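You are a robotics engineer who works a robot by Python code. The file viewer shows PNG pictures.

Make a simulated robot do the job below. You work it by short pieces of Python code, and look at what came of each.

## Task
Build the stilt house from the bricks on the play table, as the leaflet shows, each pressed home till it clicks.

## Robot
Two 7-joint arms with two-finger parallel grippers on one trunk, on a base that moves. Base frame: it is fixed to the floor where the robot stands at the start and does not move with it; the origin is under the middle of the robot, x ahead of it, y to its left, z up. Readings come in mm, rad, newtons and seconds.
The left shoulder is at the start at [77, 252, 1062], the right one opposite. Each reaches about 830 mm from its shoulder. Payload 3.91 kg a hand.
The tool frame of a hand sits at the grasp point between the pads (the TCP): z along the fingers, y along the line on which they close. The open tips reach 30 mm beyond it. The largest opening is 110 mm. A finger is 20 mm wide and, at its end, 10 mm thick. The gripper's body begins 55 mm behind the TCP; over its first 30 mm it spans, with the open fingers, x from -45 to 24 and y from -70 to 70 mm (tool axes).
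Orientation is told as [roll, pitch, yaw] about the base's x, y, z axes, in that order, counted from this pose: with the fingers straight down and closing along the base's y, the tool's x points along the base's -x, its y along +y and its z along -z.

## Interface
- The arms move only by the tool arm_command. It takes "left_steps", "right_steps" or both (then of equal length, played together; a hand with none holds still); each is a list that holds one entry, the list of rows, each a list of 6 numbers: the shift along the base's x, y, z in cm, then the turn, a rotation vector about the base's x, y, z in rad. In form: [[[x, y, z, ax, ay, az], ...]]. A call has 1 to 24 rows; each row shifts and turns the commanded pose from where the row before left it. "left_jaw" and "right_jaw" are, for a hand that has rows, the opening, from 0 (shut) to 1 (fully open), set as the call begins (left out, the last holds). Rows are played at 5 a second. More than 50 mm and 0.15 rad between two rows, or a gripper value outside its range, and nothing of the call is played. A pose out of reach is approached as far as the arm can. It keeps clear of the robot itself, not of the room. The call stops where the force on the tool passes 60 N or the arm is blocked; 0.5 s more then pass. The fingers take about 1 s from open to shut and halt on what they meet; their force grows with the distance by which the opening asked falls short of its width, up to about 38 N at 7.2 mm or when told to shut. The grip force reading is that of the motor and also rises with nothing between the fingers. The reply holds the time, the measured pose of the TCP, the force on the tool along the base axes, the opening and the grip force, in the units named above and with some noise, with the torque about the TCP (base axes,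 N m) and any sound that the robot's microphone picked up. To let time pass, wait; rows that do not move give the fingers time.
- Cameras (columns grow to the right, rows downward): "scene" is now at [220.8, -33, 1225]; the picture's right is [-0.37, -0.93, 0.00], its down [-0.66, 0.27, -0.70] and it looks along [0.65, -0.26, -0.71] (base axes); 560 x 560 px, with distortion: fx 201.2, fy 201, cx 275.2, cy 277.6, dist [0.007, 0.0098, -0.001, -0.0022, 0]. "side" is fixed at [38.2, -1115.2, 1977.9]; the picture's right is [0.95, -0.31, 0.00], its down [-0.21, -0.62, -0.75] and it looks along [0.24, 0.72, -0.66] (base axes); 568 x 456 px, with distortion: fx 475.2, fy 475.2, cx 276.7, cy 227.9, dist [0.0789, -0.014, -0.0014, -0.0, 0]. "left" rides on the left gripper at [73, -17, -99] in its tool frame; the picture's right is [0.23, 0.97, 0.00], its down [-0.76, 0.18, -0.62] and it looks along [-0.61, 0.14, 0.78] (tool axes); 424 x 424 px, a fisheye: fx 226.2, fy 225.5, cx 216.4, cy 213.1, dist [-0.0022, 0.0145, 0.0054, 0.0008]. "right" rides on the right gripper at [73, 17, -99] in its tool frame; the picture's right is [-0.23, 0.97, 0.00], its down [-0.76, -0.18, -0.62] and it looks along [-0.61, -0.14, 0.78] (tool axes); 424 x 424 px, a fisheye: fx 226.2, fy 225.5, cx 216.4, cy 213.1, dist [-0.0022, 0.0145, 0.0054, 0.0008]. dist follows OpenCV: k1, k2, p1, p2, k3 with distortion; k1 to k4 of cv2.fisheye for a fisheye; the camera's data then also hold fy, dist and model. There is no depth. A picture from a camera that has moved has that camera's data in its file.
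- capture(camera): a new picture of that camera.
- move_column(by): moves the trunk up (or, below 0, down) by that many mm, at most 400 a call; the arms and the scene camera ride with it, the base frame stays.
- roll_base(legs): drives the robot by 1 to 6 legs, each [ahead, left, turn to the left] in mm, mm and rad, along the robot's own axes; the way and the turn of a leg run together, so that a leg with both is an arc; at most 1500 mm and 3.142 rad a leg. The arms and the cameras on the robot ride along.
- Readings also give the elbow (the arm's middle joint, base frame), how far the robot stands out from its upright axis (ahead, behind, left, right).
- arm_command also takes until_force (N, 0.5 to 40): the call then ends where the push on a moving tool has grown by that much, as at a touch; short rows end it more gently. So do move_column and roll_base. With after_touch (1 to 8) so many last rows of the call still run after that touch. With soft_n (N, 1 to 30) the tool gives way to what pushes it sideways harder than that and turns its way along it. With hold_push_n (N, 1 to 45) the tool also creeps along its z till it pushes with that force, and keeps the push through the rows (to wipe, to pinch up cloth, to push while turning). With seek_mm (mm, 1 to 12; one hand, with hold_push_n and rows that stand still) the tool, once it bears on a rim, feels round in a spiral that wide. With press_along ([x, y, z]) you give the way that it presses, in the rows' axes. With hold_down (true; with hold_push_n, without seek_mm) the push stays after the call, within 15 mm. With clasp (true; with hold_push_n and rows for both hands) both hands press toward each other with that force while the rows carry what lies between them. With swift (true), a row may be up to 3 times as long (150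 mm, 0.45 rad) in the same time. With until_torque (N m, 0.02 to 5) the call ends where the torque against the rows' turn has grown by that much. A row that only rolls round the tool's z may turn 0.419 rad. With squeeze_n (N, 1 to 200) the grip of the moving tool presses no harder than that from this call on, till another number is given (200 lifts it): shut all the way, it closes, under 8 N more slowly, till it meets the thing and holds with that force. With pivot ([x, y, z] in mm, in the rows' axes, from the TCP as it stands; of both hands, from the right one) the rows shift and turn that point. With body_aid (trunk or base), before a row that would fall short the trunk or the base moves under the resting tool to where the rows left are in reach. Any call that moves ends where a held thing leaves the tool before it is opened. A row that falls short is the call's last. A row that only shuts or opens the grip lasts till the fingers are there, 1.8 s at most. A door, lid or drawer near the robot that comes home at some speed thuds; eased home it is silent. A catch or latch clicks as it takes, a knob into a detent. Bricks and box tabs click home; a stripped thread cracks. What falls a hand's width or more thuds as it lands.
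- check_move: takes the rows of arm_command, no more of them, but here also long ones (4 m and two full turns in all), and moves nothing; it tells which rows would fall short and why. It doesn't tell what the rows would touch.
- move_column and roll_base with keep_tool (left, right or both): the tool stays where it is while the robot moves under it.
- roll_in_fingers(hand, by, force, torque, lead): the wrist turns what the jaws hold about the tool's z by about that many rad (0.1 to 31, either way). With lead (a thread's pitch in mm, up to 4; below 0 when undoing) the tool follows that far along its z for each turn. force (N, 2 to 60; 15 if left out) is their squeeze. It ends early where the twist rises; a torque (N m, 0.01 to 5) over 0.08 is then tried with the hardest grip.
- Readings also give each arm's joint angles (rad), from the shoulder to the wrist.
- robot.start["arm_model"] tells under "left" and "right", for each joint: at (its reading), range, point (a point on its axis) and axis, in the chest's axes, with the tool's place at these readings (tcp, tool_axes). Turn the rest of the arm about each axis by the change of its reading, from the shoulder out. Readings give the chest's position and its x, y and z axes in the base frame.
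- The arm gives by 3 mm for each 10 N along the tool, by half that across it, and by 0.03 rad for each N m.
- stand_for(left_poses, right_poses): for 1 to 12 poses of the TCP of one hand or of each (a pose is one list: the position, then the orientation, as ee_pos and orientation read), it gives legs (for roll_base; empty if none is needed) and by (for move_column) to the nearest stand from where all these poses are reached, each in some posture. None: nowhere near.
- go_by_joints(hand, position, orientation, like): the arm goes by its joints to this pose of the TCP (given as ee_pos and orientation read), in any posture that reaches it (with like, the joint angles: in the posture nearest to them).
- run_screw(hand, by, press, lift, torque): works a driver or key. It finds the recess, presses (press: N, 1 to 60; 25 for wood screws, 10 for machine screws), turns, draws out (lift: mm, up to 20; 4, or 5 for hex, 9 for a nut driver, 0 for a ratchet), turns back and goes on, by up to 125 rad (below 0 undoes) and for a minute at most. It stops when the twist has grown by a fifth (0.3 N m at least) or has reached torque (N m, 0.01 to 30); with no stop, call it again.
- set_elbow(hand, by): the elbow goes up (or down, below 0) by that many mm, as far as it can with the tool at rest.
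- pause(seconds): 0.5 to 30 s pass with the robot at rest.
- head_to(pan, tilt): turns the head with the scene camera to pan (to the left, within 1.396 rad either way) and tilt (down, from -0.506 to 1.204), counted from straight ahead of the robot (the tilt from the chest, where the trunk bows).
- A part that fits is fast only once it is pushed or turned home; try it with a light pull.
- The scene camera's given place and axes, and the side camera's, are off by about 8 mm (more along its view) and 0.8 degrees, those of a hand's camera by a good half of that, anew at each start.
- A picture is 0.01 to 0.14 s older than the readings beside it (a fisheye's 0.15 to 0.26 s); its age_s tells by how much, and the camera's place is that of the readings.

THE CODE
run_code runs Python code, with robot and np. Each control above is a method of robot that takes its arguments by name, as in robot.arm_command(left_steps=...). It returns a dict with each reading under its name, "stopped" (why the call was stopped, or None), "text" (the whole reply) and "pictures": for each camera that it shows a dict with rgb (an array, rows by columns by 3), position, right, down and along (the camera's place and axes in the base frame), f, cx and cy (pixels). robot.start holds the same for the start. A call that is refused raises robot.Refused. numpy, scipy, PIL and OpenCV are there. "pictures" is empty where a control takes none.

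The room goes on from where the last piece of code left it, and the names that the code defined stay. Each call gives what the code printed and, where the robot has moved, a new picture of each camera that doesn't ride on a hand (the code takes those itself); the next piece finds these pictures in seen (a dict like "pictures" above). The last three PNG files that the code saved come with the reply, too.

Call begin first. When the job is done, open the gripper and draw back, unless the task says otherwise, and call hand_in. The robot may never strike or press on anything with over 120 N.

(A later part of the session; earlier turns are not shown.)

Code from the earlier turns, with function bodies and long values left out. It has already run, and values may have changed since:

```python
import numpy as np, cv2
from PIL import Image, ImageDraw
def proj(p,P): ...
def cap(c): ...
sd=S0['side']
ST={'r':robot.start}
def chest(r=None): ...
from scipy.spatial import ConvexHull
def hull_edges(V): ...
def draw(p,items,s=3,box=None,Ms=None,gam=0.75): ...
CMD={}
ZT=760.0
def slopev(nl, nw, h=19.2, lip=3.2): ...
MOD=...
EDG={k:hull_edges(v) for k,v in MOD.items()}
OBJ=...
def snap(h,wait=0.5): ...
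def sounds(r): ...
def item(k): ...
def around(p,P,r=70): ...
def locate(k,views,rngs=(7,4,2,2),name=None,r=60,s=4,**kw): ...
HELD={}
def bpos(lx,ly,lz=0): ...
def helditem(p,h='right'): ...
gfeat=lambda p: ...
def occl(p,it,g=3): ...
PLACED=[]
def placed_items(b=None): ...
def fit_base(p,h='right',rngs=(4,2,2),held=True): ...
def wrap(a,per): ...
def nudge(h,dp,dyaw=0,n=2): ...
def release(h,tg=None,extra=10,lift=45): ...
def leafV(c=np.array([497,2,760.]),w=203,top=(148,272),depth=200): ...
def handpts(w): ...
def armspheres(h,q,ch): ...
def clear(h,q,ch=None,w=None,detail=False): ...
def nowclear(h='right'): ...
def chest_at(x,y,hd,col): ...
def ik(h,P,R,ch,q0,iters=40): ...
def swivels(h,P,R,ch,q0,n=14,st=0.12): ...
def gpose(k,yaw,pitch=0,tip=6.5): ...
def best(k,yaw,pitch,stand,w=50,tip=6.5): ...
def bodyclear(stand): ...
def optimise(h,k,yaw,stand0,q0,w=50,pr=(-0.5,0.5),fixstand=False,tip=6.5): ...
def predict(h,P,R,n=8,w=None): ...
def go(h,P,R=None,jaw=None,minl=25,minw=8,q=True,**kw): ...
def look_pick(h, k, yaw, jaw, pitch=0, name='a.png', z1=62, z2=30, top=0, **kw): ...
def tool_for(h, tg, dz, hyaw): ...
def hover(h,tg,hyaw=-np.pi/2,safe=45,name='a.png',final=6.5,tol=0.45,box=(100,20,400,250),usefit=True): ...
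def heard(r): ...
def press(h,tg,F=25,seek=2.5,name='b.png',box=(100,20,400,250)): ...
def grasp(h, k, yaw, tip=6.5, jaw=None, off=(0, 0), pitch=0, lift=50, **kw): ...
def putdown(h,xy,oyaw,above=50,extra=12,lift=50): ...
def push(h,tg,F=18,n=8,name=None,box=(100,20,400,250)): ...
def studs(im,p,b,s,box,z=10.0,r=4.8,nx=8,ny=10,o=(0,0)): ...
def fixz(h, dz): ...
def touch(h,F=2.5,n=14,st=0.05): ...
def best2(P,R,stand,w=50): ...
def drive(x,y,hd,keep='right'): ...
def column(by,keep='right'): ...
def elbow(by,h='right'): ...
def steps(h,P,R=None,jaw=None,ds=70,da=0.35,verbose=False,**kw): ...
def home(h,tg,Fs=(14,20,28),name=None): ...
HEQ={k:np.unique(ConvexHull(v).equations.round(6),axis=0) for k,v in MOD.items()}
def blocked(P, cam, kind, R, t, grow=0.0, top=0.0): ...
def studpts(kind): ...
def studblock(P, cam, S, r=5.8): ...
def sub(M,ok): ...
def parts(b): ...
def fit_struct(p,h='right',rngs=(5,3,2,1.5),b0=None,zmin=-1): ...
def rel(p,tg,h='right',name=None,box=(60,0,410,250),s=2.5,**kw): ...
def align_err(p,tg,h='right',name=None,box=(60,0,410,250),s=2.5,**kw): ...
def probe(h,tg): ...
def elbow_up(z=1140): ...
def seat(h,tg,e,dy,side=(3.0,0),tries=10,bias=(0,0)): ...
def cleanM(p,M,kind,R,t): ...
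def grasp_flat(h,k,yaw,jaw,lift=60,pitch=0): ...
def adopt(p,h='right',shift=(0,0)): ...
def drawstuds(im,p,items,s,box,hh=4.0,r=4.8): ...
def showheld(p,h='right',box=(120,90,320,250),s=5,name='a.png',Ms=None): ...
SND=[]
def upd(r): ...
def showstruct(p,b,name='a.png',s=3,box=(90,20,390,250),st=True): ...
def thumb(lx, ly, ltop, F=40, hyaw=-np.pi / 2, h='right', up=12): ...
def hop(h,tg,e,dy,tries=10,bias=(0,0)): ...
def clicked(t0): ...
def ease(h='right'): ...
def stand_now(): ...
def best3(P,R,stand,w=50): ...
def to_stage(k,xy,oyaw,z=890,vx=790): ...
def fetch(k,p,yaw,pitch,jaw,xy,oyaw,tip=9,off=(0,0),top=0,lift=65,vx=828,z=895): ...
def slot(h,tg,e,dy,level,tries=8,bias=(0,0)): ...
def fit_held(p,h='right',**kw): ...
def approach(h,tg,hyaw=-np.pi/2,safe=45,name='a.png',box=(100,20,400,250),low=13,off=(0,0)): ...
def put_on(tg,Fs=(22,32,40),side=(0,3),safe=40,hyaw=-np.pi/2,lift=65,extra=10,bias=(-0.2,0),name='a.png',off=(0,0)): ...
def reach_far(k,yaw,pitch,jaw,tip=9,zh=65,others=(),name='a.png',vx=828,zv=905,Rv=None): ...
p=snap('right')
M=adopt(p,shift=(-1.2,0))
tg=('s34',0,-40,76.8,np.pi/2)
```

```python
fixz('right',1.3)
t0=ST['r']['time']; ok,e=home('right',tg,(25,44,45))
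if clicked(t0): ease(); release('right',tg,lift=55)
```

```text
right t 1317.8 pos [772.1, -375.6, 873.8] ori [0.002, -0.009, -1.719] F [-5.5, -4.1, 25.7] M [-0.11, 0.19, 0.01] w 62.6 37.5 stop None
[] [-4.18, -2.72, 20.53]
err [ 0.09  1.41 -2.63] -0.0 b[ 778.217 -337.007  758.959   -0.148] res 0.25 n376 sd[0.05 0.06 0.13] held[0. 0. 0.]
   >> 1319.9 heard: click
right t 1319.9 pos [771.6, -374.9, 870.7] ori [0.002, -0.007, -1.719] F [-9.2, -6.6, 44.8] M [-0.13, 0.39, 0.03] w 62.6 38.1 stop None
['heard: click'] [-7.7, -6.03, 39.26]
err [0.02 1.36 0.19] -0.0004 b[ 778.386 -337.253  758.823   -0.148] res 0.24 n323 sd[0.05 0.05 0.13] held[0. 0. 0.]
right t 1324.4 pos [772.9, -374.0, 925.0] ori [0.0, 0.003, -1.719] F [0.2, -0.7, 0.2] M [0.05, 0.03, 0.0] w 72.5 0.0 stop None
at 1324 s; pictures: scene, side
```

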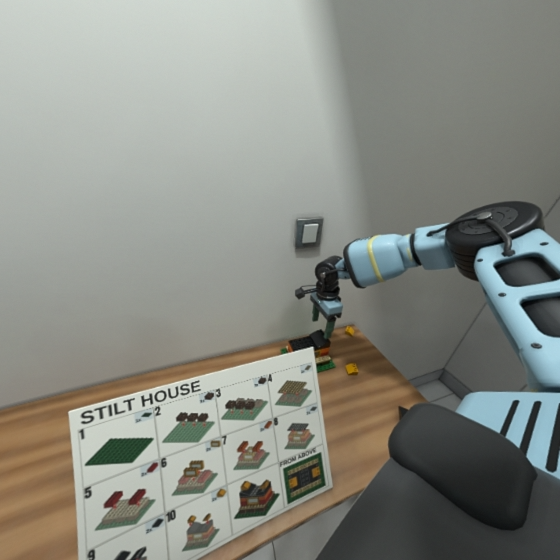

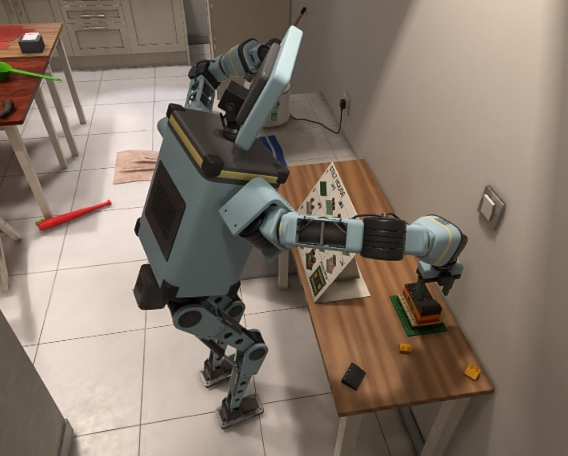

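```python
def hop(h,tg,e,dy,tries=10,bias=(0,0)):
    hist=[]
    for i in range(tries):
        assert np.hypot(*e[:2])<6 and abs(dy)<0.05
        g=1.0 if i==0 else 0.65
        nudge(h,[0,0,2.0],n=1); nudge(h,[g*(e[0]-bias[0]),g*(e[1]-bias[1]),0],g*dy,n=1)
        e,dy,r=probe(h,tg)
        if np.hypot(*e[:2])<1.1 and (e[2]>-3.7 or sum(np.linalg.norm((e-q)[:2])<0.1 for q in hist)>=2): return True,e,dy
        hist.append(e)
    return False,e,dy
steps('right',[500,-480,920],[0,0,-0.9],jaw=0.78,ds=100,da=0.5)
look_pick('right','bs2',0,0.78,s=2.2,r=80,z1=58,z2=26,name='b.png'); print(nowclear())
grasp('right','bs2',0,tip=3,jaw=0.75,lift=60)
steps('right',[570,-450,925],[0,0,-1.4],da=0.5)
p=snap('right'); M=adopt(p); showheld(p,Ms=[M],s=4)
```

```text
at [500.3, -479.8, 918.8] min clear [ 92. 129.] elbow [292.6, -507.0, 1336.7] [0.716, 2.199, -1.049, 2.224, -1.377, 0.714, -1.965]
bs2 [ 484.22 -484.45  760.     -0.89] moved [-2.78  0.55  0.    0.01] err 0.18 91
bs2 [ 484.21 -484.37  760.     -0.89] moved [-0.01  0.07  0.   -0.  ] err 0.15 175
leaf 195(hand) wall 318(hand)
right t 1335.5 pos [483.3, -484.0, 792.0] ori [0.003, 0.002, -0.886] F [0.2, 0.4, 1.9] M [-0.02, 0.05, -0.03] w 62.7 37.6 stop None
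in hand [-0.13  0.91 32.49]
right t 1336.8 pos [482.6, -486.1, 851.8] ori [0.003, 0.002, -0.887] F [0.2, -0.5, -0.2] M [0.01, -0.01, 0.0] w 62.7 37.3 stop None
at [569.2, -451.1, 923.7] min clear [123. 233.] elbow [329.9, -523.2, 1294.1] [0.627, 2.025, -0.747, 2.128, -1.412, 0.916, -1.316]
held [-0.17  0.83 32.49] [-0.016 -0.04   0.002]
at 1340 s; pictures: scene, side, b.png, a.png
```

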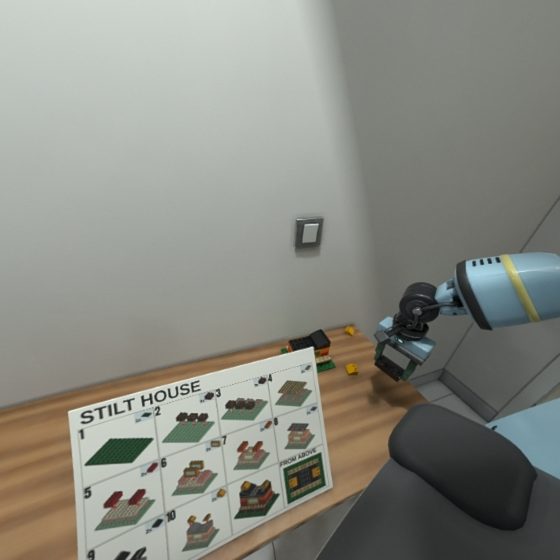

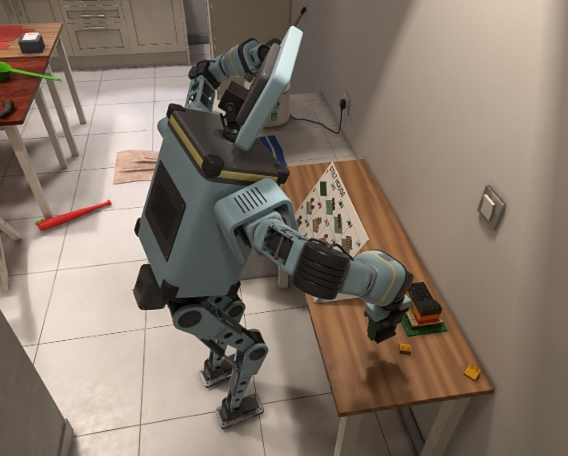

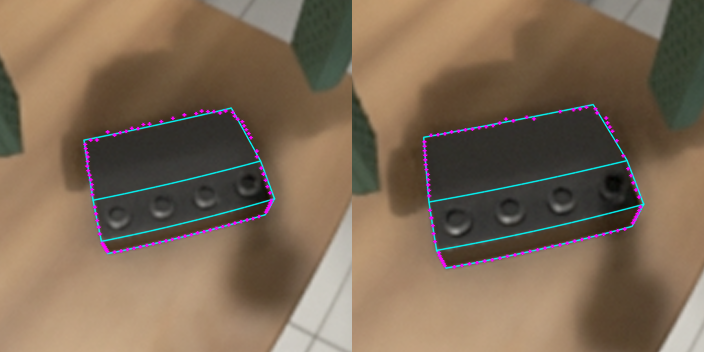

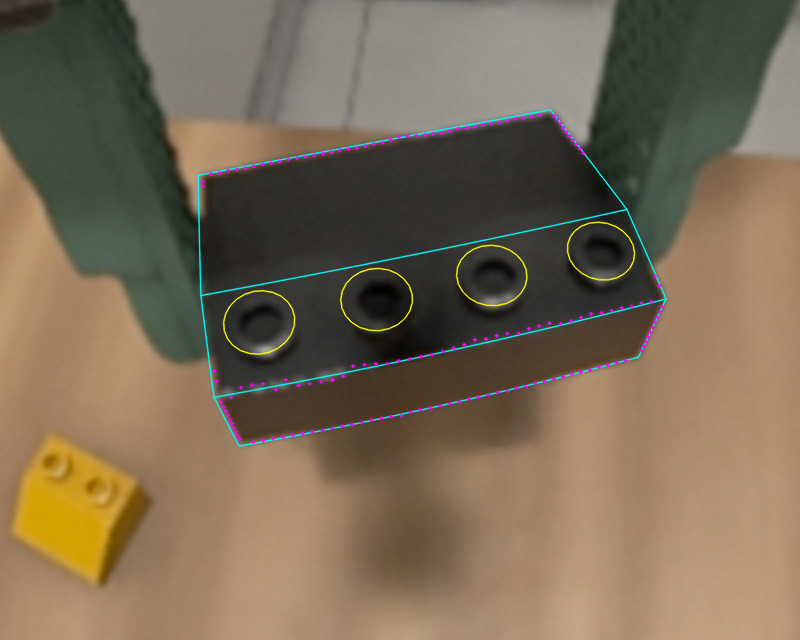

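```python
HELD['right']['freeze']=True
tg=('s34',0,40,76.8,-np.pi/2)
ok=put_on(tg,side=(0,3),safe=45,bias=(-0.25,0.1),lift=55,Fs=(25,44,45))
```

```text
at [783.1, -297.7, 923.3] min clear [74. 44.] elbow [516.7, -434.5, 1046.6] [1.328, 0.888, -0.737, 1.546, -1.991, 1.833, -0.848]
high [  0.92  -0.89 -45.54] 0.0027 b[ 778.732 -338.51   758.883   -0.146] res 0.25 n407 sd[0.1  0.09 0.36] held[0. 0. 0.]
err [ -0.82  -0.43 -13.34] 0.005 b[ 778.669 -338.824  759.158   -0.142] res 0.27 n463 sd[0.1  0.07 0.16] held[0. 0. 0.]
touch True err [ 0.82 -1.56 -4.62] -0.0045 b[ 779.385 -338.84   759.253   -0.144] res 0.26 n398 sd[0.1  0.07 0.2 ] held[0. 0. 0.] 
touch True err [-1.25 -0.42 -4.14] -0.0074 b[ 778.584 -338.116  759.855   -0.146] res 0.25 n398 sd[0.1  0.07 0.17] held[0. 0. 0.] 
touch True err [-0.83 -0.38 -4.2 ] 0.0016 b[ 778.992 -338.488  759.132   -0.147] res 0.26 n408 sd[0.1  0.07 0.17] held[0. 0. 0.] 
touch True err [-0.33  0.14 -3.5 ] -0.0004 b[ 778.096 -337.599  759.425   -0.149] res 0.27 n450 sd[0.1  0.07 0.16] held[0. 0. 0.] 
right t 1362.2 pos [783.5, -299.3, 871.0] ori [0.004, -0.001, -1.724] F [-3.1, -1.6, 24.8] M [-0.04, 0.19, 0.02] w 62.7 38.2 stop None
[] [-2.69, -0.57, 19.51]
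err [-0.27  0.24 -2.6 ] 0.0006 b[ 778.415 -338.356  759.077   -0.149] res 0.27 n431 sd[0.1  0.07 0.16] held[0. 0. 0.]
   >> 1364.5 heard: click
right t 1364.5 pos [784.8, -297.9, 868.7] ori [0.006, -0.001, -1.724] F [-8.1, -2.2, 43.2] M [-0.06, 0.39, 0.01] w 62.7 37.9 stop None
['heard: click'] [-5.53, -1.49, 39.28]
err [-0.44  0.23  0.58] -0.0014 b[ 778.687 -338.291  759.91    -0.153] res 0.25 n390 sd[0.1  0.07 0.18] held[0. 0. 0.]
right t 1369.0 pos [784.3, -299.0, 921.9] ori [-0.003, 0.002, -1.722] F [-0.4, 0.7, 0.4] M [-0.02, 0.01, -0.01] w 72.3 0.1 stop None
at 1369 s; pictures: scene, side, a.png
```

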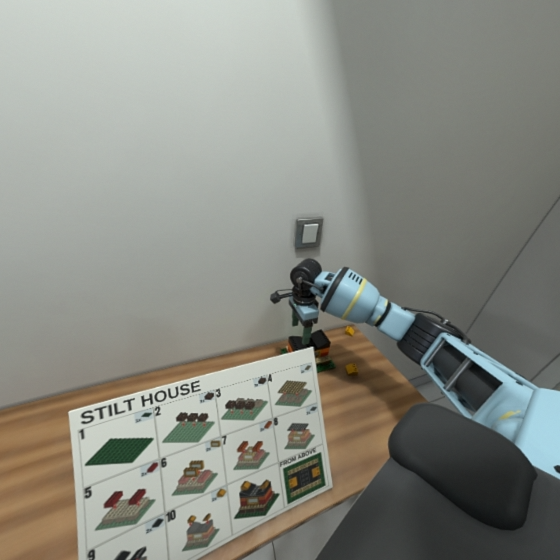

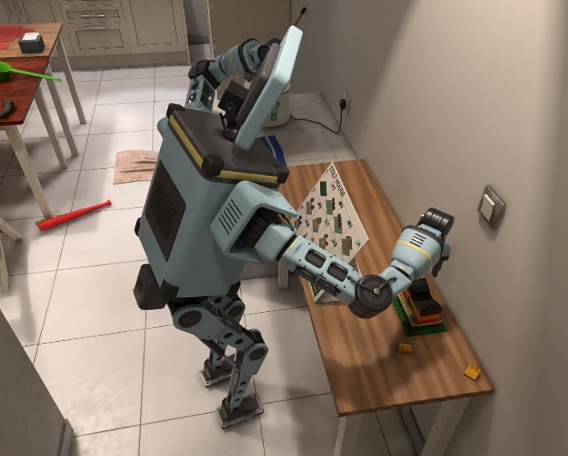

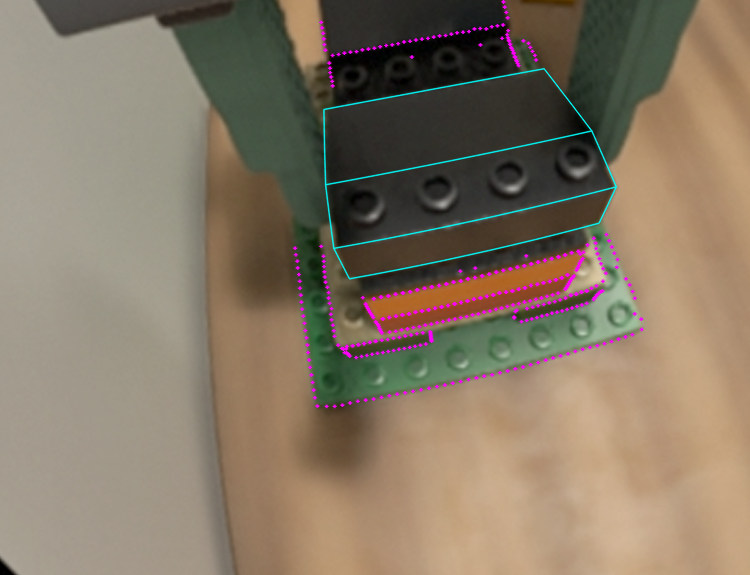

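```python
steps('right',[700,-420,935],[0,0,-2.03],jaw=0.5,ds=90)
steps('right',[669,-448,890],ds=90)
look_pick('right','ys1',-np.pi,0.5,s=2.6,r=60,name='b.png'); print(nowclear())
def objoff(k,dx): a=OBJ[k][1][3]; return (dx*np.cos(a),dx*np.sin(a))
grasp('right','ys1',-np.pi,tip=6.5,jaw=0.44,off=objoff('ys1',-6),lift=70)
go('right',CMD['right'][0]+[0,0,70])
p=snap('right'); M=adopt(p); showheld(p,Ms=[M],s=5,box=(150,120,290,240))
```

```text
at [697.9, -419.5, 934.3] min clear [110.  73.] elbow [408.3, -526.0, 1105.6] [1.038, 1.342, -0.595, 1.758, -1.752, 1.646, -0.665]
at [668.4, -448.0, 889.5] min clear [150. 133.] elbow [381.3, -540.4, 1132.8] [0.857, 1.484, -0.637, 1.787, -1.698, 1.401, -0.703]
ys1 [ 669.19 -446.96  760.      1.11] moved [0.26 0.65 0.   0.  ] err 0.05 43
ys1 [ 669.05 -447.77  760.      1.1 ] moved [-0.14 -0.81  0.   -0.01] err 0.28 78
leaf 163(hand) wall 134(hand)
right t 1379.1 pos [665.4, -454.0, 797.1] ori [0.004, 0.002, -2.042] F [0.1, -0.3, -0.2] M [0.01, 0.02, 0.02] w 30.4 38.4 stop None
in hand [ 6.19  0.62 36.89]
right t 1380.4 pos [666.0, -452.6, 864.6] ori [0.004, 0.002, -2.042] F [0.1, -0.1, -0.7] M [-0.01, -0.02, 0.01] w 30.4 37.6 stop None
held [ 5.8   0.77 36.89] [-0.246 -0.317  0.001]
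at 1382 s; pictures: scene, side, b.png, a.png
```

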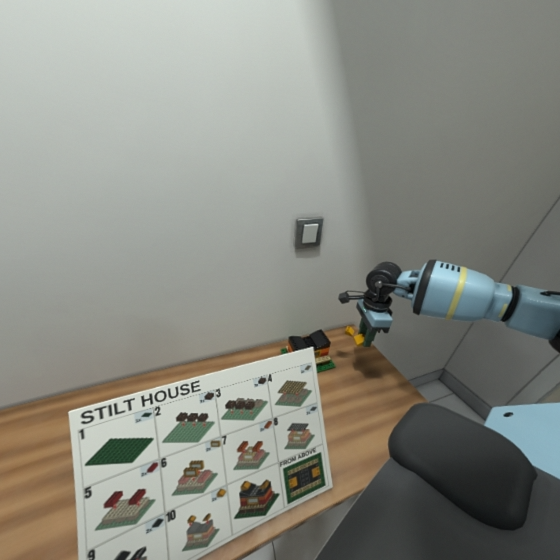

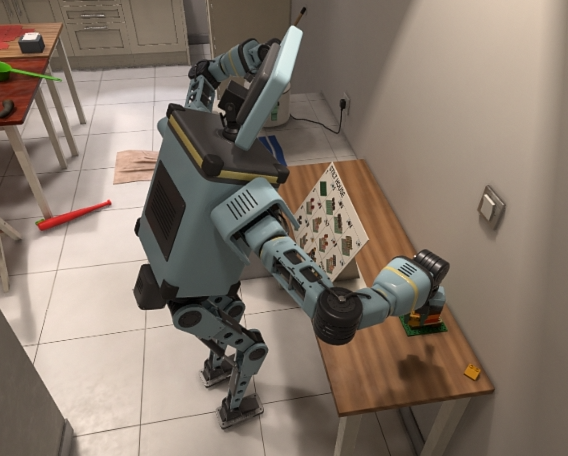

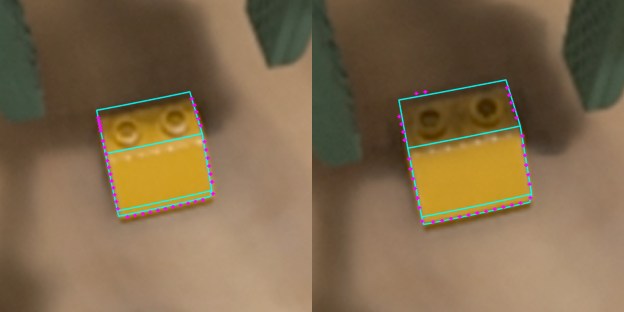

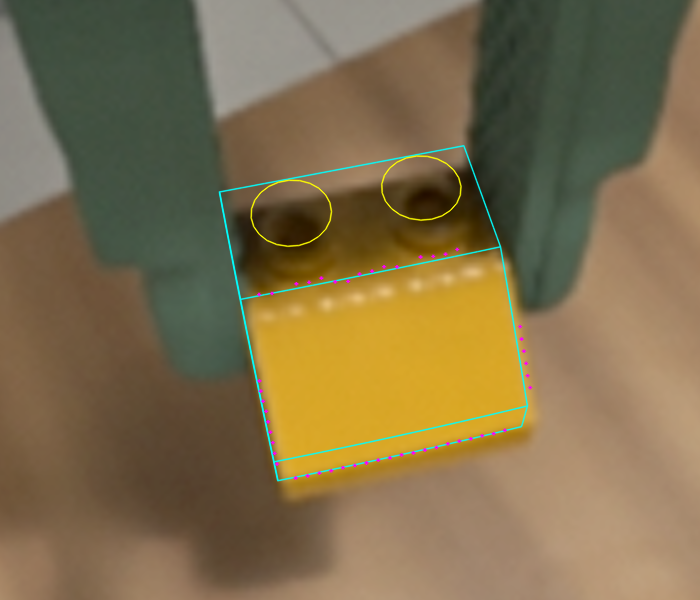

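```python
HELD['right']['t'][1]=0.85
M=adopt(p,shift=(2.6,0)); showheld(p,Ms=[M],s=5,box=(150,120,290,240))
```

```text
held [ 8.04  0.74 36.89] [-0.26  -0.271  0.001]
at 1382 s; pictures: a.png
```

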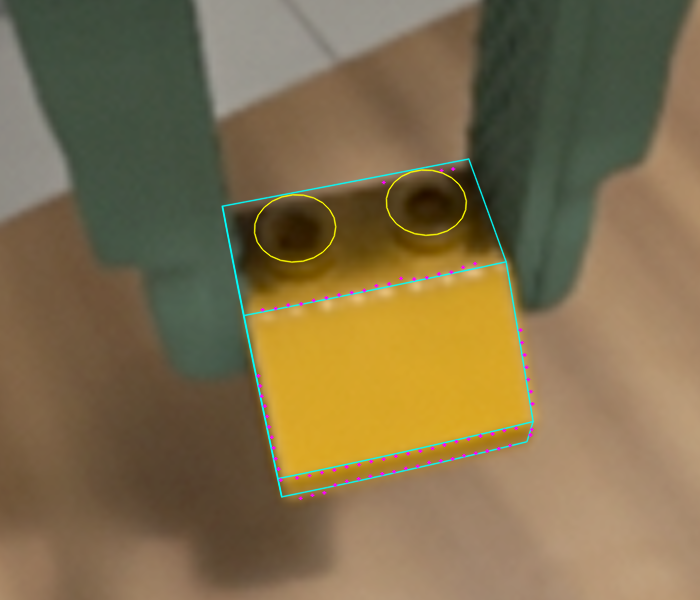

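```python
HELD['right']['t'][0]+=0.2; HELD['right']['freeze']=True
tg=('s22',0,-48,96,np.pi/2)
ok=put_on(tg,side=(0,2.8),safe=35,bias=(-0.2,0.3),lift=45,Fs=(10,15,20))
```

```text
at [770.7, -391.5, 936.1] min clear [151.  38.] elbow [478.8, -474.2, 1065.3] [1.262, 1.052, -0.635, 1.489, -1.937, 1.808, -1.045]
high [ -1.47  -0.41 -35.78] 0.0008 b[ 777.95  -337.85   758.471   -0.152] res 0.22 n412 sd[0.04 0.07 0.21] held[0. 0. 0.]
err [  0.25   0.7  -14.88] 0.0013 b[ 778.349 -337.851  758.69    -0.151] res 0.25 n385 sd[0.04 0.08 0.18] held[0. 0. 0.]
touch True err [ 0.02 -3.55 -5.17] -0.0067 b[ 778.631 -338.446  759.63    -0.152] res 0.24 n370 sd[0.04 0.07 0.17] held[0. 0. 0.] 
touch True err [-0.06  1.12 -2.82] 0.0025 b[ 778.79  -337.319  759.047   -0.151] res 0.29 n377 sd[0.05 0.08 0.18] held[0. 0. 0.] 
touch True err [-0.11  1.09 -3.02] 0.0023 b[ 778.521 -336.99   759.04    -0.152] res 0.29 n372 sd[0.05 0.07 0.18] held[0. 0. 0.] 
   >> 1399.5 heard: click
right t 1399.5 pos [768.9, -393.8, 893.7] ori [0.001, 0.001, -1.728] F [-0.6, -0.1, 9.8] M [0.01, 0.03, 0.01] w 30.4 37.7 stop None
['heard: click'] [-0.49, -0.25, 7.58]
err [-0.09  1.12 -0.01] 0.0025 b[ 778.218 -336.768  759.813   -0.152] res 0.28 n367 sd[0.04 0.07 0.17] held[0. 0. 0.]
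right t 1404.0 pos [770.8, -392.1, 937.1] ori [0.001, 0.001, -1.728] F [-0.6, 0.0, -0.8] M [-0.02, -0.03, -0.01] w 40.5 0.2 stop None
at 1404 s; pictures: scene, side, a.png
```

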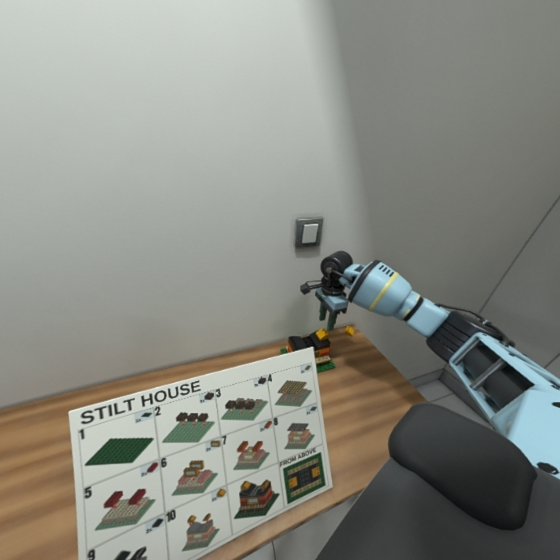

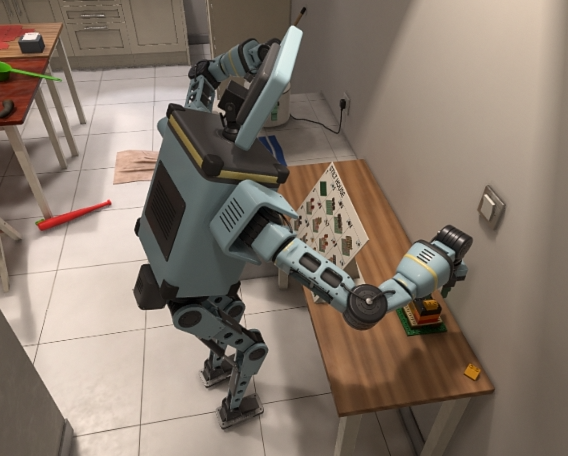

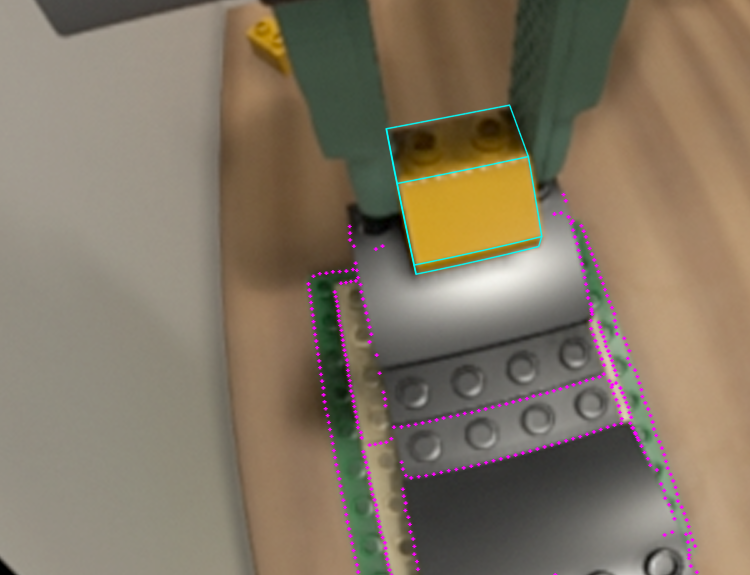

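```python
steps('right',[640,-490,930],[0,0,-2.6],jaw=0.42,ds=90,da=0.5)
drive(238,-75,0.03)
for y in(-3.8,-5.0,-5.79): steps('right',[650,-520,900],[0,0,y],da=0.5)
P,R=gpose('ys2',0.49,-0.35,9)
for dz in(0,60):
    q,e=ik('right',P+[0,0,dz],R,chest(),ST['r']['right_joint angles'],80); print(round(e),clear('right',q,w=46,detail=True),q.round(2))
```

```text
at [638.3, -489.9, 930.2] min clear [166.  86.] elbow [345.2, -544.6, 1209.8] [0.771, 1.735, -0.635, 1.808, -1.48, 1.267, -0.253]
[236.6, -70.4, 0.035] None [641.0, -488.0, 930.7] leaf 199(hand) wall 118(hand) [0.881, 1.361, -0.496, 2.059, -1.747, 1.641, 0.066] [373.9, -640.0, 1103.4] | left [598.8, 272.2, 1172.4] leaf 147(hand) wall 320(wrist) []
at [651.8, -519.6, 898.2] min clear [212. 106.] elbow [370.1, -639.8, 1098.6] [0.785, 1.356, -0.463, 1.944, -1.784, 1.564, 1.161]
at [650.0, -520.4, 899.6] min clear [242. 141.] elbow [364.9, -642.8, 1093.7] [0.733, 1.344, -0.4, 1.951, -1.799, 1.58, 2.356]
at [651.4, -519.9, 899.1] min clear [231. 144.] elbow [371.1, -598.8, 989.5] [0.571, 0.991, 0.026, 1.953, -2.063, 1.943, 3.007]
0 leaf 257(upper) wall 12(hand) [ 0.86  0.77 -0.1   1.22 -2.19  1.41  2.51]
0 leaf 265(upper) wall 12(hand) [ 0.9   0.83 -0.09  1.32 -2.16  1.53  2.58]
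at 1419 s; pictures: scene, side
```

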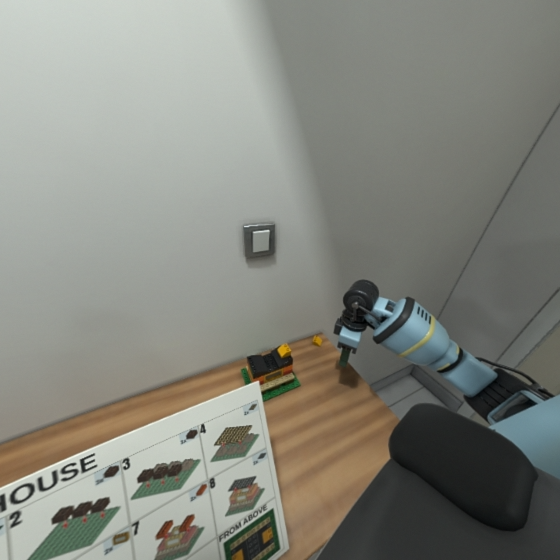

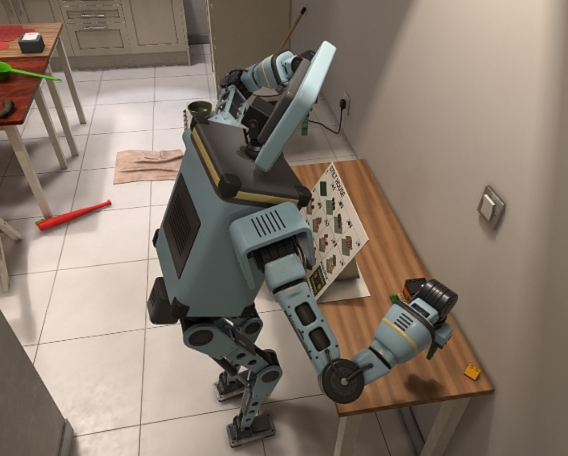

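```python
steps('right',P+[-25,0,65],R,jaw=0.39,ds=60); p=snap('right'); locate('ys2',[p])
P,R=gpose('ys2',OBJ['ys2'][1][3]+np.pi,-0.35,9); go('right',P+[-6,0,30],R); p2=snap('right'); locate('ys2',[p,p2],rngs=(3,2),name='a.png',s=3.5); print(nowclear(),ST['r']['right_elbow'])
```

```text
at [773.8, -575.6, 861.4] min clear [261.  37.] elbow [418.5, -571.1, 974.5] [0.794, 0.869, -0.03, 1.443, -2.121, 1.543, 2.628]
ys2 [ 812.37 -571.04  760.     -2.62] moved [4.11 1.84 0.   0.03] err 0.29 44
    leaf 262(upper) wall 12(hand) [0.881, 0.808, -0.108, 1.278, -2.159, 1.471, 2.524] [440.9, -556.9, 973.6]
ys2 [ 812.23 -570.79  760.     -2.62] moved [-0.14  0.25  0.    0.  ] err 0.29 87
leaf 262(upper) wall 12(hand) [440.9, -556.9, 973.6]
at 1423 s; pictures: scene, side, a.png
```

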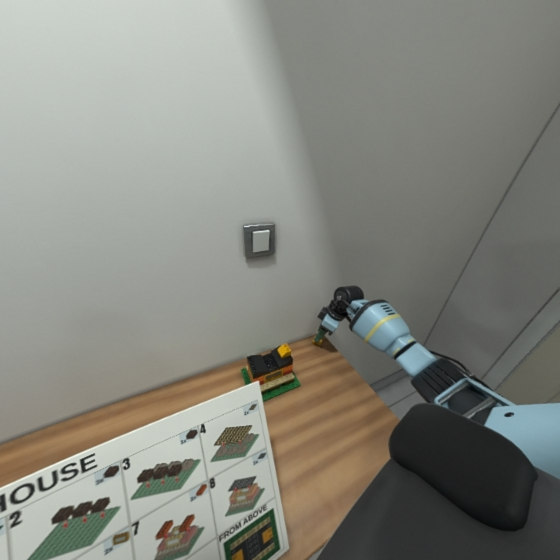

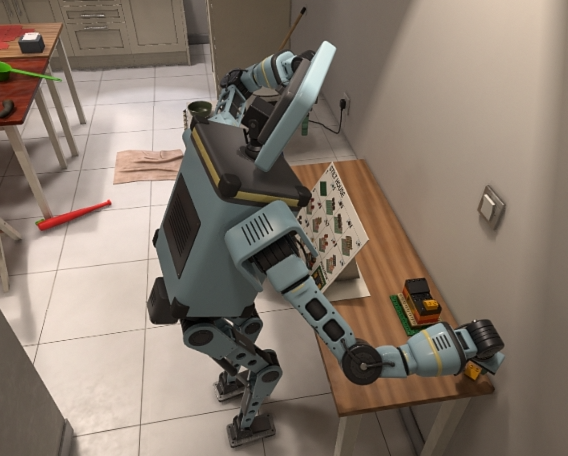

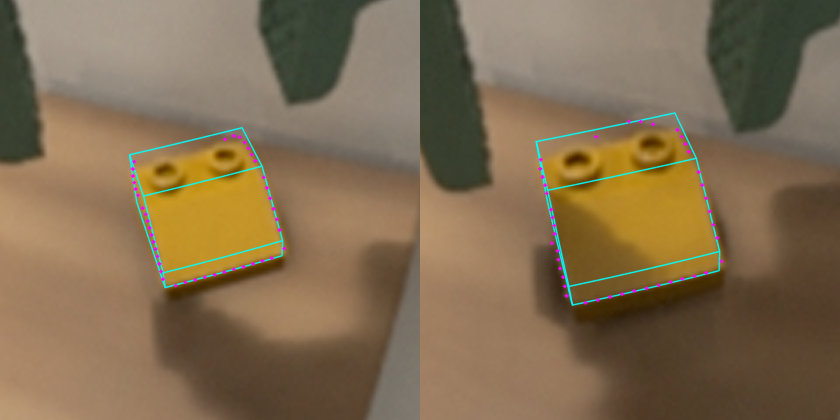

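```python
OBJ['ys2'][1]=np.array([808.2,-573.0,ZT,-2.62]); locate('ys2',[p,p2],rngs=(1.5,1.5),name='b.png',s=2.5,inner=True)
grasp('right','ys2',np.pi,tip=7.5,pitch=-0.35,jaw=0.39,off=objoff('ys2',1),lift=40)
steps('right',[700,-560,860],ds=60)
steps('right',[630,-500,860],[0,-0.35,-4.8],da=0.5)
putdown('right',(630,-490),-4.6-np.pi,above=45)
steps('right',[630,-490,875],[0,0,-3.1],jaw=0.5,da=0.5)
OBJ['ys2'][1][3]=-4.6+np.pi
steps('right',[630,-490,875],[0,0,-1.46],da=0.5)
look_pick('right','ys2',0,0.5,s=2.6,r=60,name='c.png'); print(nowclear())
```

```text
ys2 [ 807.78 -572.69  760.     -2.61] moved [-0.42  0.31  0.    0.01] err 0.24 110
    leaf 262(upper) wall 10(hand) [0.89, 0.808, -0.112, 1.258, -2.155, 1.47, 2.505] [443.2, -557.6, 972.6]
    leaf 259(upper) wall 11(hand) [0.873, 0.785, -0.126, 1.201, -2.166, 1.405, 2.468] [440.5, -550.3, 962.8]
right t 1427.3 pos [797.5, -579.1, 796.8] ori [-0.003, -0.349, 0.53] F [0.8, 0.6, 0.4] M [0.01, 0.02, -0.03] w 30.4 37.9 stop None
in hand [ 1.14  1.21 38.41]
right t 1428.6 pos [798.1, -580.0, 836.9] ori [-0.003, -0.349, 0.53] F [-0.2, -0.4, -0.3] M [0.0, 0.02, 0.03] w 30.4 37.7 stop None
at [701.4, -561.4, 860.6] min clear [283.  61.] elbow [343.0, -589.2, 972.4] [0.433, 0.929, 0.19, 1.752, -2.04, 1.532, 2.7]
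at [629.8, -500.9, 860.3] min clear [258. 134.] elbow [323.0, -607.8, 997.7] [0.309, 1.028, 0.161, 1.883, -1.744, 1.646, 1.925]
set down at dz -0.9 True
right t 1439.7 pos [632.0, -501.7, 846.2] ori [-0.001, -0.35, 1.679] F [-0.2, -0.1, -0.5] M [0.0, -0.01, -0.01] w 42.3 0.0 stop None
at [628.9, -488.2, 875.3] min clear [206. 119.] elbow [356.1, -629.8, 1051.1] [0.538, 1.22, -0.225, 2.058, -1.925, 1.651, 0.52]
at [629.7, -489.1, 875.7] min clear [162. 126.] elbow [360.1, -636.8, 1076.8] [0.628, 1.312, -0.372, 2.054, -1.864, 1.56, -1.091]
ys2 [ 631.7  -492.18  760.     -1.46] moved [ 1.7  -2.18  0.   -0.  ] err 0.13 58
ys2 [ 631.59 -492.34  760.     -1.47] moved [-0.11 -0.16  0.   -0.01] err 0.14 109
leaf 172(hand) wall 163(hand)
at 1451 s; pictures: scene, side, b.png, c.png
```

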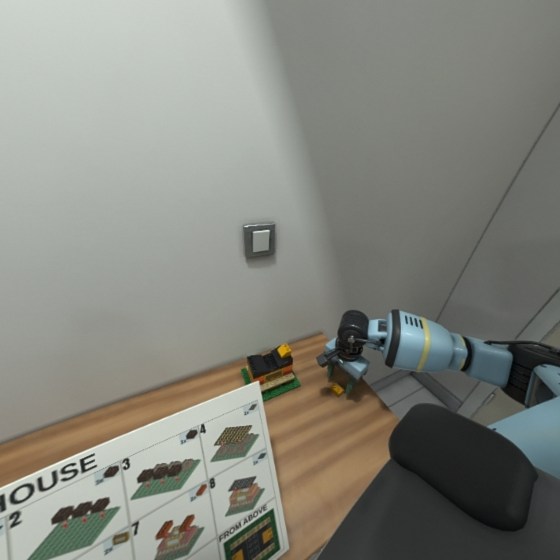

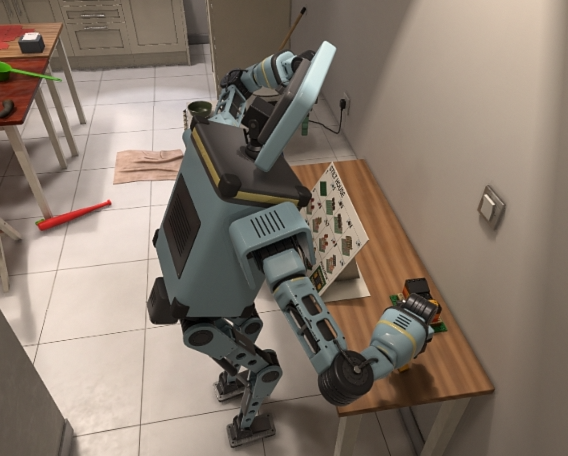

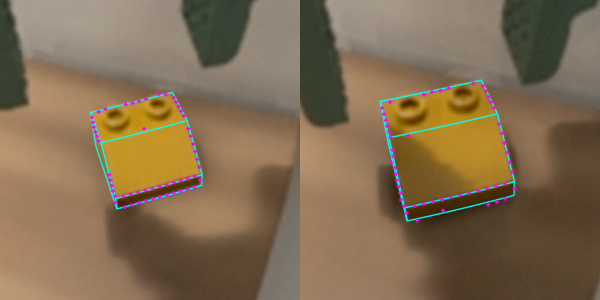

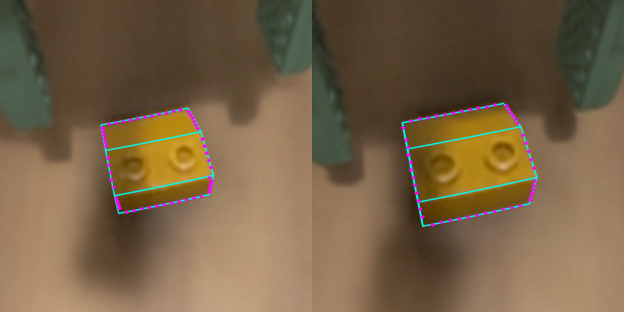

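```python
grasp('right','ys2',0,tip=6.5,jaw=0.44,off=objoff('ys2',-7),lift=70)
go('right',CMD['right'][0]+[0,0,80])
p=snap('right'); M=adopt(p); showheld(p,Ms=[M],s=4,box=(150,120,290,240),name='c.png')
HELD['right']['freeze']=True
tg=('s22',0,48,96,-np.pi/2)
ok=put_on(tg,side=(0,2.8),safe=40,bias=(-0.25,0.1),lift=50,Fs=(10,15,20))
```

```text
right t 1455.4 pos [629.0, -484.2, 796.7] ori [-0.003, 0.0, -1.466] F [-0.3, -0.2, 0.3] M [-0.02, 0.0, 0.03] w 30.2 38.0 stop None
in hand [-7.85  1.09 37.27]
right t 1456.6 pos [631.1, -483.9, 865.9] ori [-0.003, -0.002, -1.466] F [-0.3, 0.1, -0.3] M [-0.04, 0.02, 0.02] w 30.2 38.4 stop None
held [-8.15  0.86 37.27] [ 0.036 -0.297 -0.   ]
at [786.8, -280.4, 946.5] min clear [100.  42.] elbow [575.1, -495.5, 1075.4] [1.614, 0.66, -1.11, 1.606, -1.864, 1.799, -0.534]
high [  0.05  -0.36 -40.26] 0.0036 b[ 778.269 -337.542  759.512   -0.151] res 0.27 n501 sd[0.09 0.1  0.29] held[0. 0. 0.]
err [ -0.27  -0.79 -13.39] 0.0058 b[ 778.622 -337.786  759.479   -0.148] res 0.27 n484 sd[0.09 0.1  0.25] held[0. 0. 0.]
touch True err [ 0.14 -3.22 -4.31] -0.0033 b[ 777.895 -337.448  760.073   -0.15 ] res 0.28 n451 sd[0.1  0.1  0.22] held[0. 0. 0.] 
touch True err [ 0.18  0.55 -4.22] -0.0032 b[ 778.259 -337.493  759.707   -0.15 ] res 0.27 n448 sd[0.1  0.1  0.23] held[0. 0. 0.] 
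touch True err [-1.07  0.24 -4.35] 0.0047 b[ 777.66  -337.858  759.112   -0.151] res 0.30 n452 sd[0.1  0.1  0.23] held[0. 0. 0.] 
touch True err [-0.57 -0.23 -3.37] 0.0026 b[ 778.42  -337.584  759.609   -0.144] res 0.29 n448 sd[0.11 0.1  0.23] held[0. 0. 0.] 
   >> 1480.7 heard: click
right t 1480.7 pos [786.5, -282.1, 892.6] ori [0.001, 0.0, -1.718] F [-0.6, -0.8, 10.2] M [-0.06, 0.13, 0.0] w 30.2 38.0 stop None
['heard: click'] [-0.83, -0.46, 7.76]
err [-0.55 -0.32 -0.23] 0.0006 b[ 779.181 -337.958  759.289   -0.146] res 0.29 n450 sd[0.1  0.1  0.21] held[0. 0. 0.]
right t 1485.1 pos [784.3, -281.4, 942.8] ori [0.001, 0.002, -1.718] F [-0.6, 0.0, -0.3] M [-0.01, -0.02, 0.01] w 40.3 0.0 stop None
at 1485 s; pictures: scene, side, c.png, a.png
```

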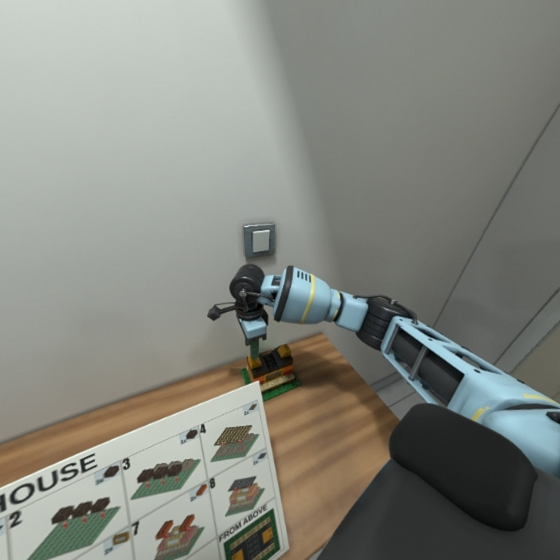

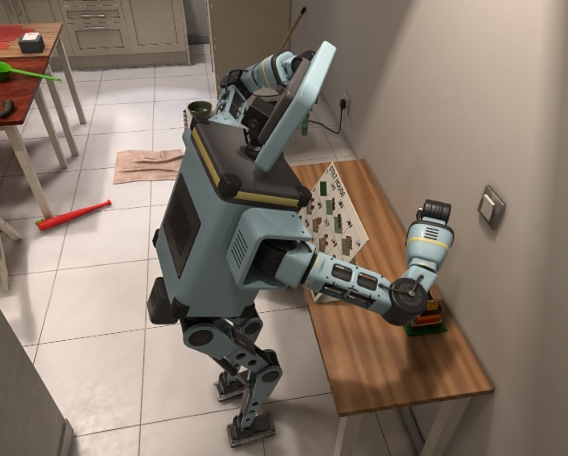

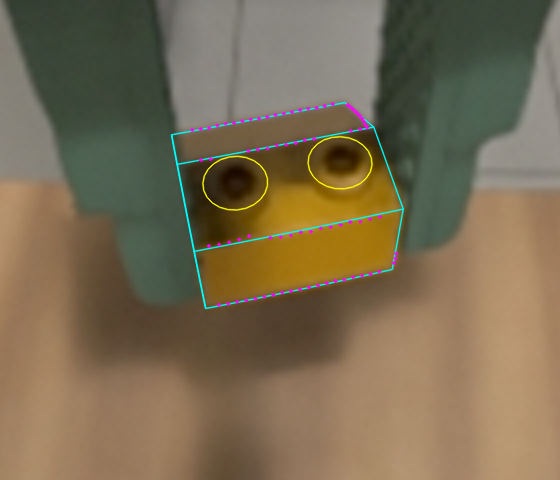

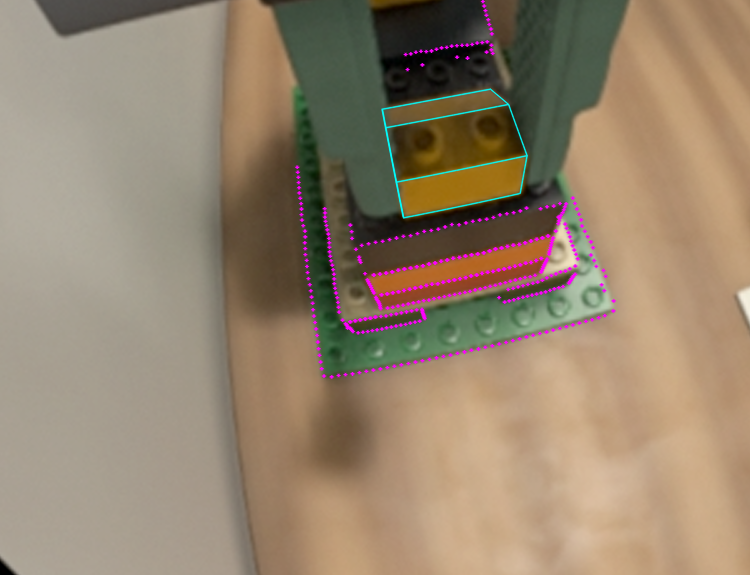

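```python
print(len(PLACED),'placed;',[k for k in OBJ],'left;',len(SND),'sounds logged:',set(l for t,l in SND))
steps('right',[770,-385,955],[0,0,-1.72],jaw=1)
pt=snap('right'); b,res,n,Ms,sd_=fit_struct(pt); print(b.round(3),res,n)
steps('right',[680,-420,950],[0,-0.2,-0.6],da=0.5)
steps('right',[655,-385,850],[0,-0.65,0.1],da=0.3,ds=50)
pf=snap('right'); b2,res,n,Ms,sd_=fit_struct(pf); print(b2.round(3),res,n)
def clean(p,box,s): return draw(p,[],s,box,gam=0.65)
Image.fromarray(clean(pt,(110,20,330,240),3.5)).save('a.png')
c=proj(pf,bpos(-20,0,55))[0]; box=(int(c[0]-120),int(max(0,c[1]-100)),int(c[0]+120),int(c[1]+90))
Image.fromarray(clean(pf,box,4)).save('b.png')
```

```text
20 placed; ['base'] left; 14 sounds logged: {'heard: click'}
at [770.3, -384.6, 955.0] min clear [116.  36.] elbow [522.2, -559.1, 1092.3] [1.578, 0.911, -1.058, 1.676, -1.805, 1.772, -0.712]
[ 778.463 -337.159  758.042   -0.153] 0.26446629996893517 568
at [679.1, -419.4, 951.0] min clear [81. 65.] elbow [437.4, -623.0, 1113.4] [1.501, 1.236, -1.11, 2.154, -1.901, 1.641, -1.644]
at [654.6, -384.2, 850.5] min clear [107. 168.] elbow [379.1, -640.1, 1101.8] [1.147, 1.377, -1.319, 2.361, -2.74, 0.991, -1.892]
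[ 778.07  -336.545  761.235   -0.151] 0.38455798166974897 743
at 1494 s; pictures: scene, side, a.png, b.png
```

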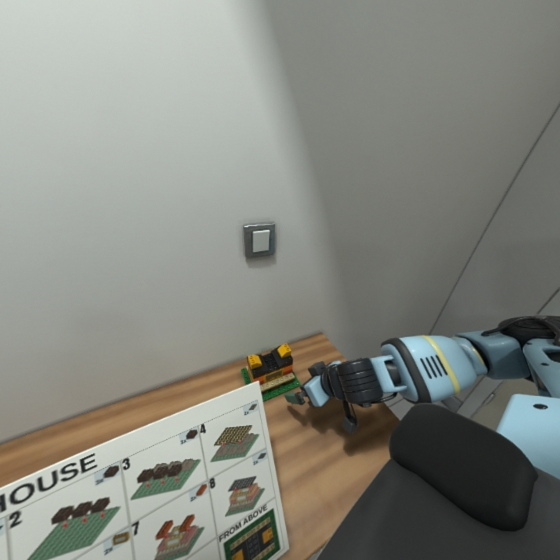

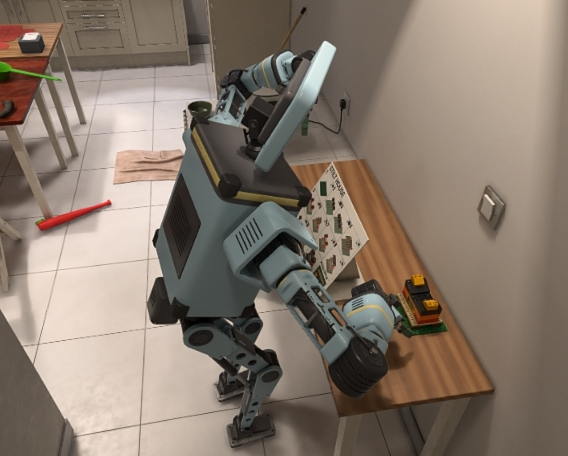

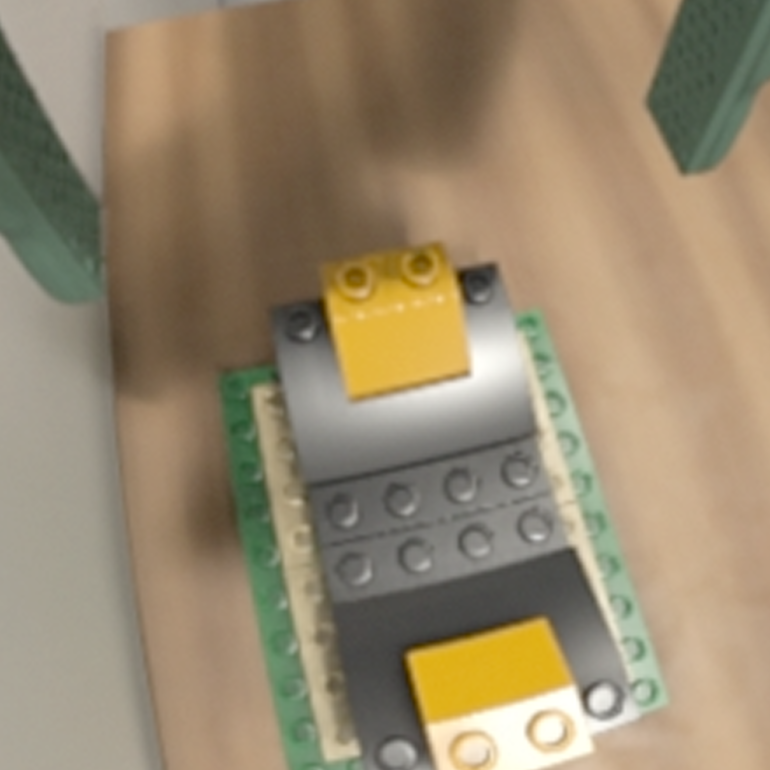

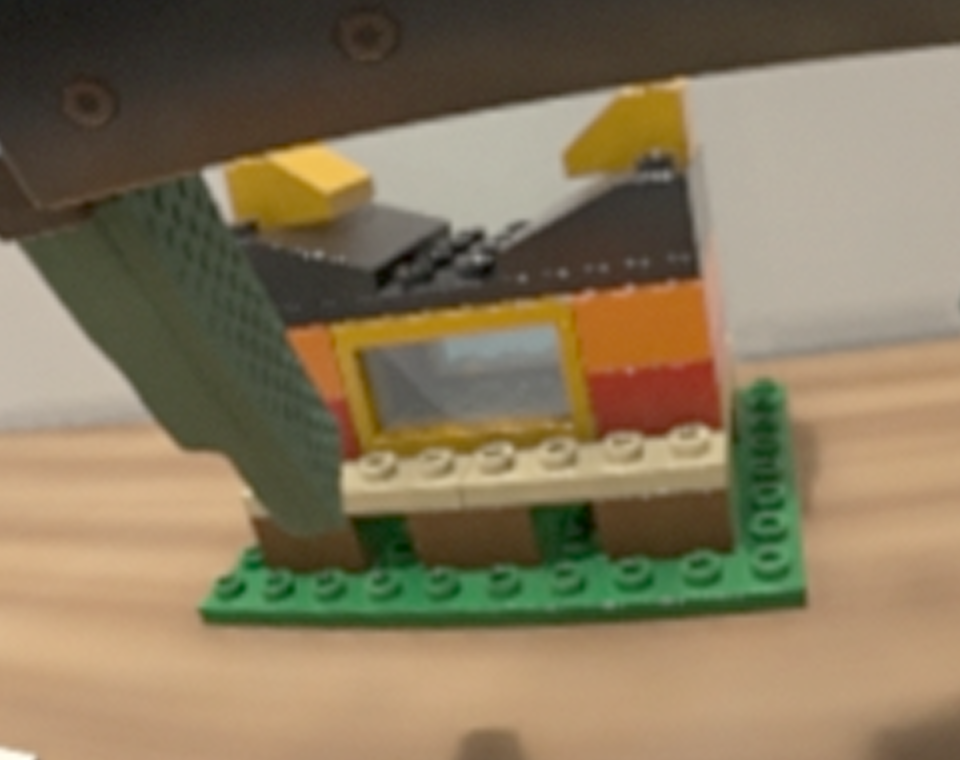

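```python
steps('right',[600,-440,930],[0,-0.3,-0.1],ds=60)
steps('right',[570,-480,1020],[0,0,-0.2],ds=60)
r=upd(robot.roll_base(legs=[[-160,0,0]])); print(r['stopped'],r['right_ee_pos'],r['left_ee_pos'],r['right_gripper_width'],r['left_gripper_width'])
upd(robot.pause(seconds=1))
s3=cap('side')
Image.fromarray(np.hstack([cv2.resize(q['rgb'][150:430,270:520],None,fx=2.2,fy=2.2,interpolation=cv2.INTER_CUBIC) for q in(sd,s3)])).save('a.png')
print(set(l for t,l in SND), np.linalg.norm(b2[:2]-[801.6,-341.2]))
```

```text
at [597.5, -440.0, 930.5] min clear [123. 213.] elbow [335.3, -655.1, 1166.7] [1.326, 1.607, -1.138, 2.456, -1.995, 1.253, -2.073]
at [567.9, -479.4, 1019.3] min clear [168. 242.] elbow [316.2, -655.7, 1184.7] [1.464, 1.67, -0.918, 2.314, -1.447, 1.632, -2.238]
None [412.2, -485.5, 1018.2] [443.2, 266.4, 1173.2] 109.8 110.0
{'heard: click'} 23.985762157861615
at 1502 s; pictures: scene, side, a.png
```

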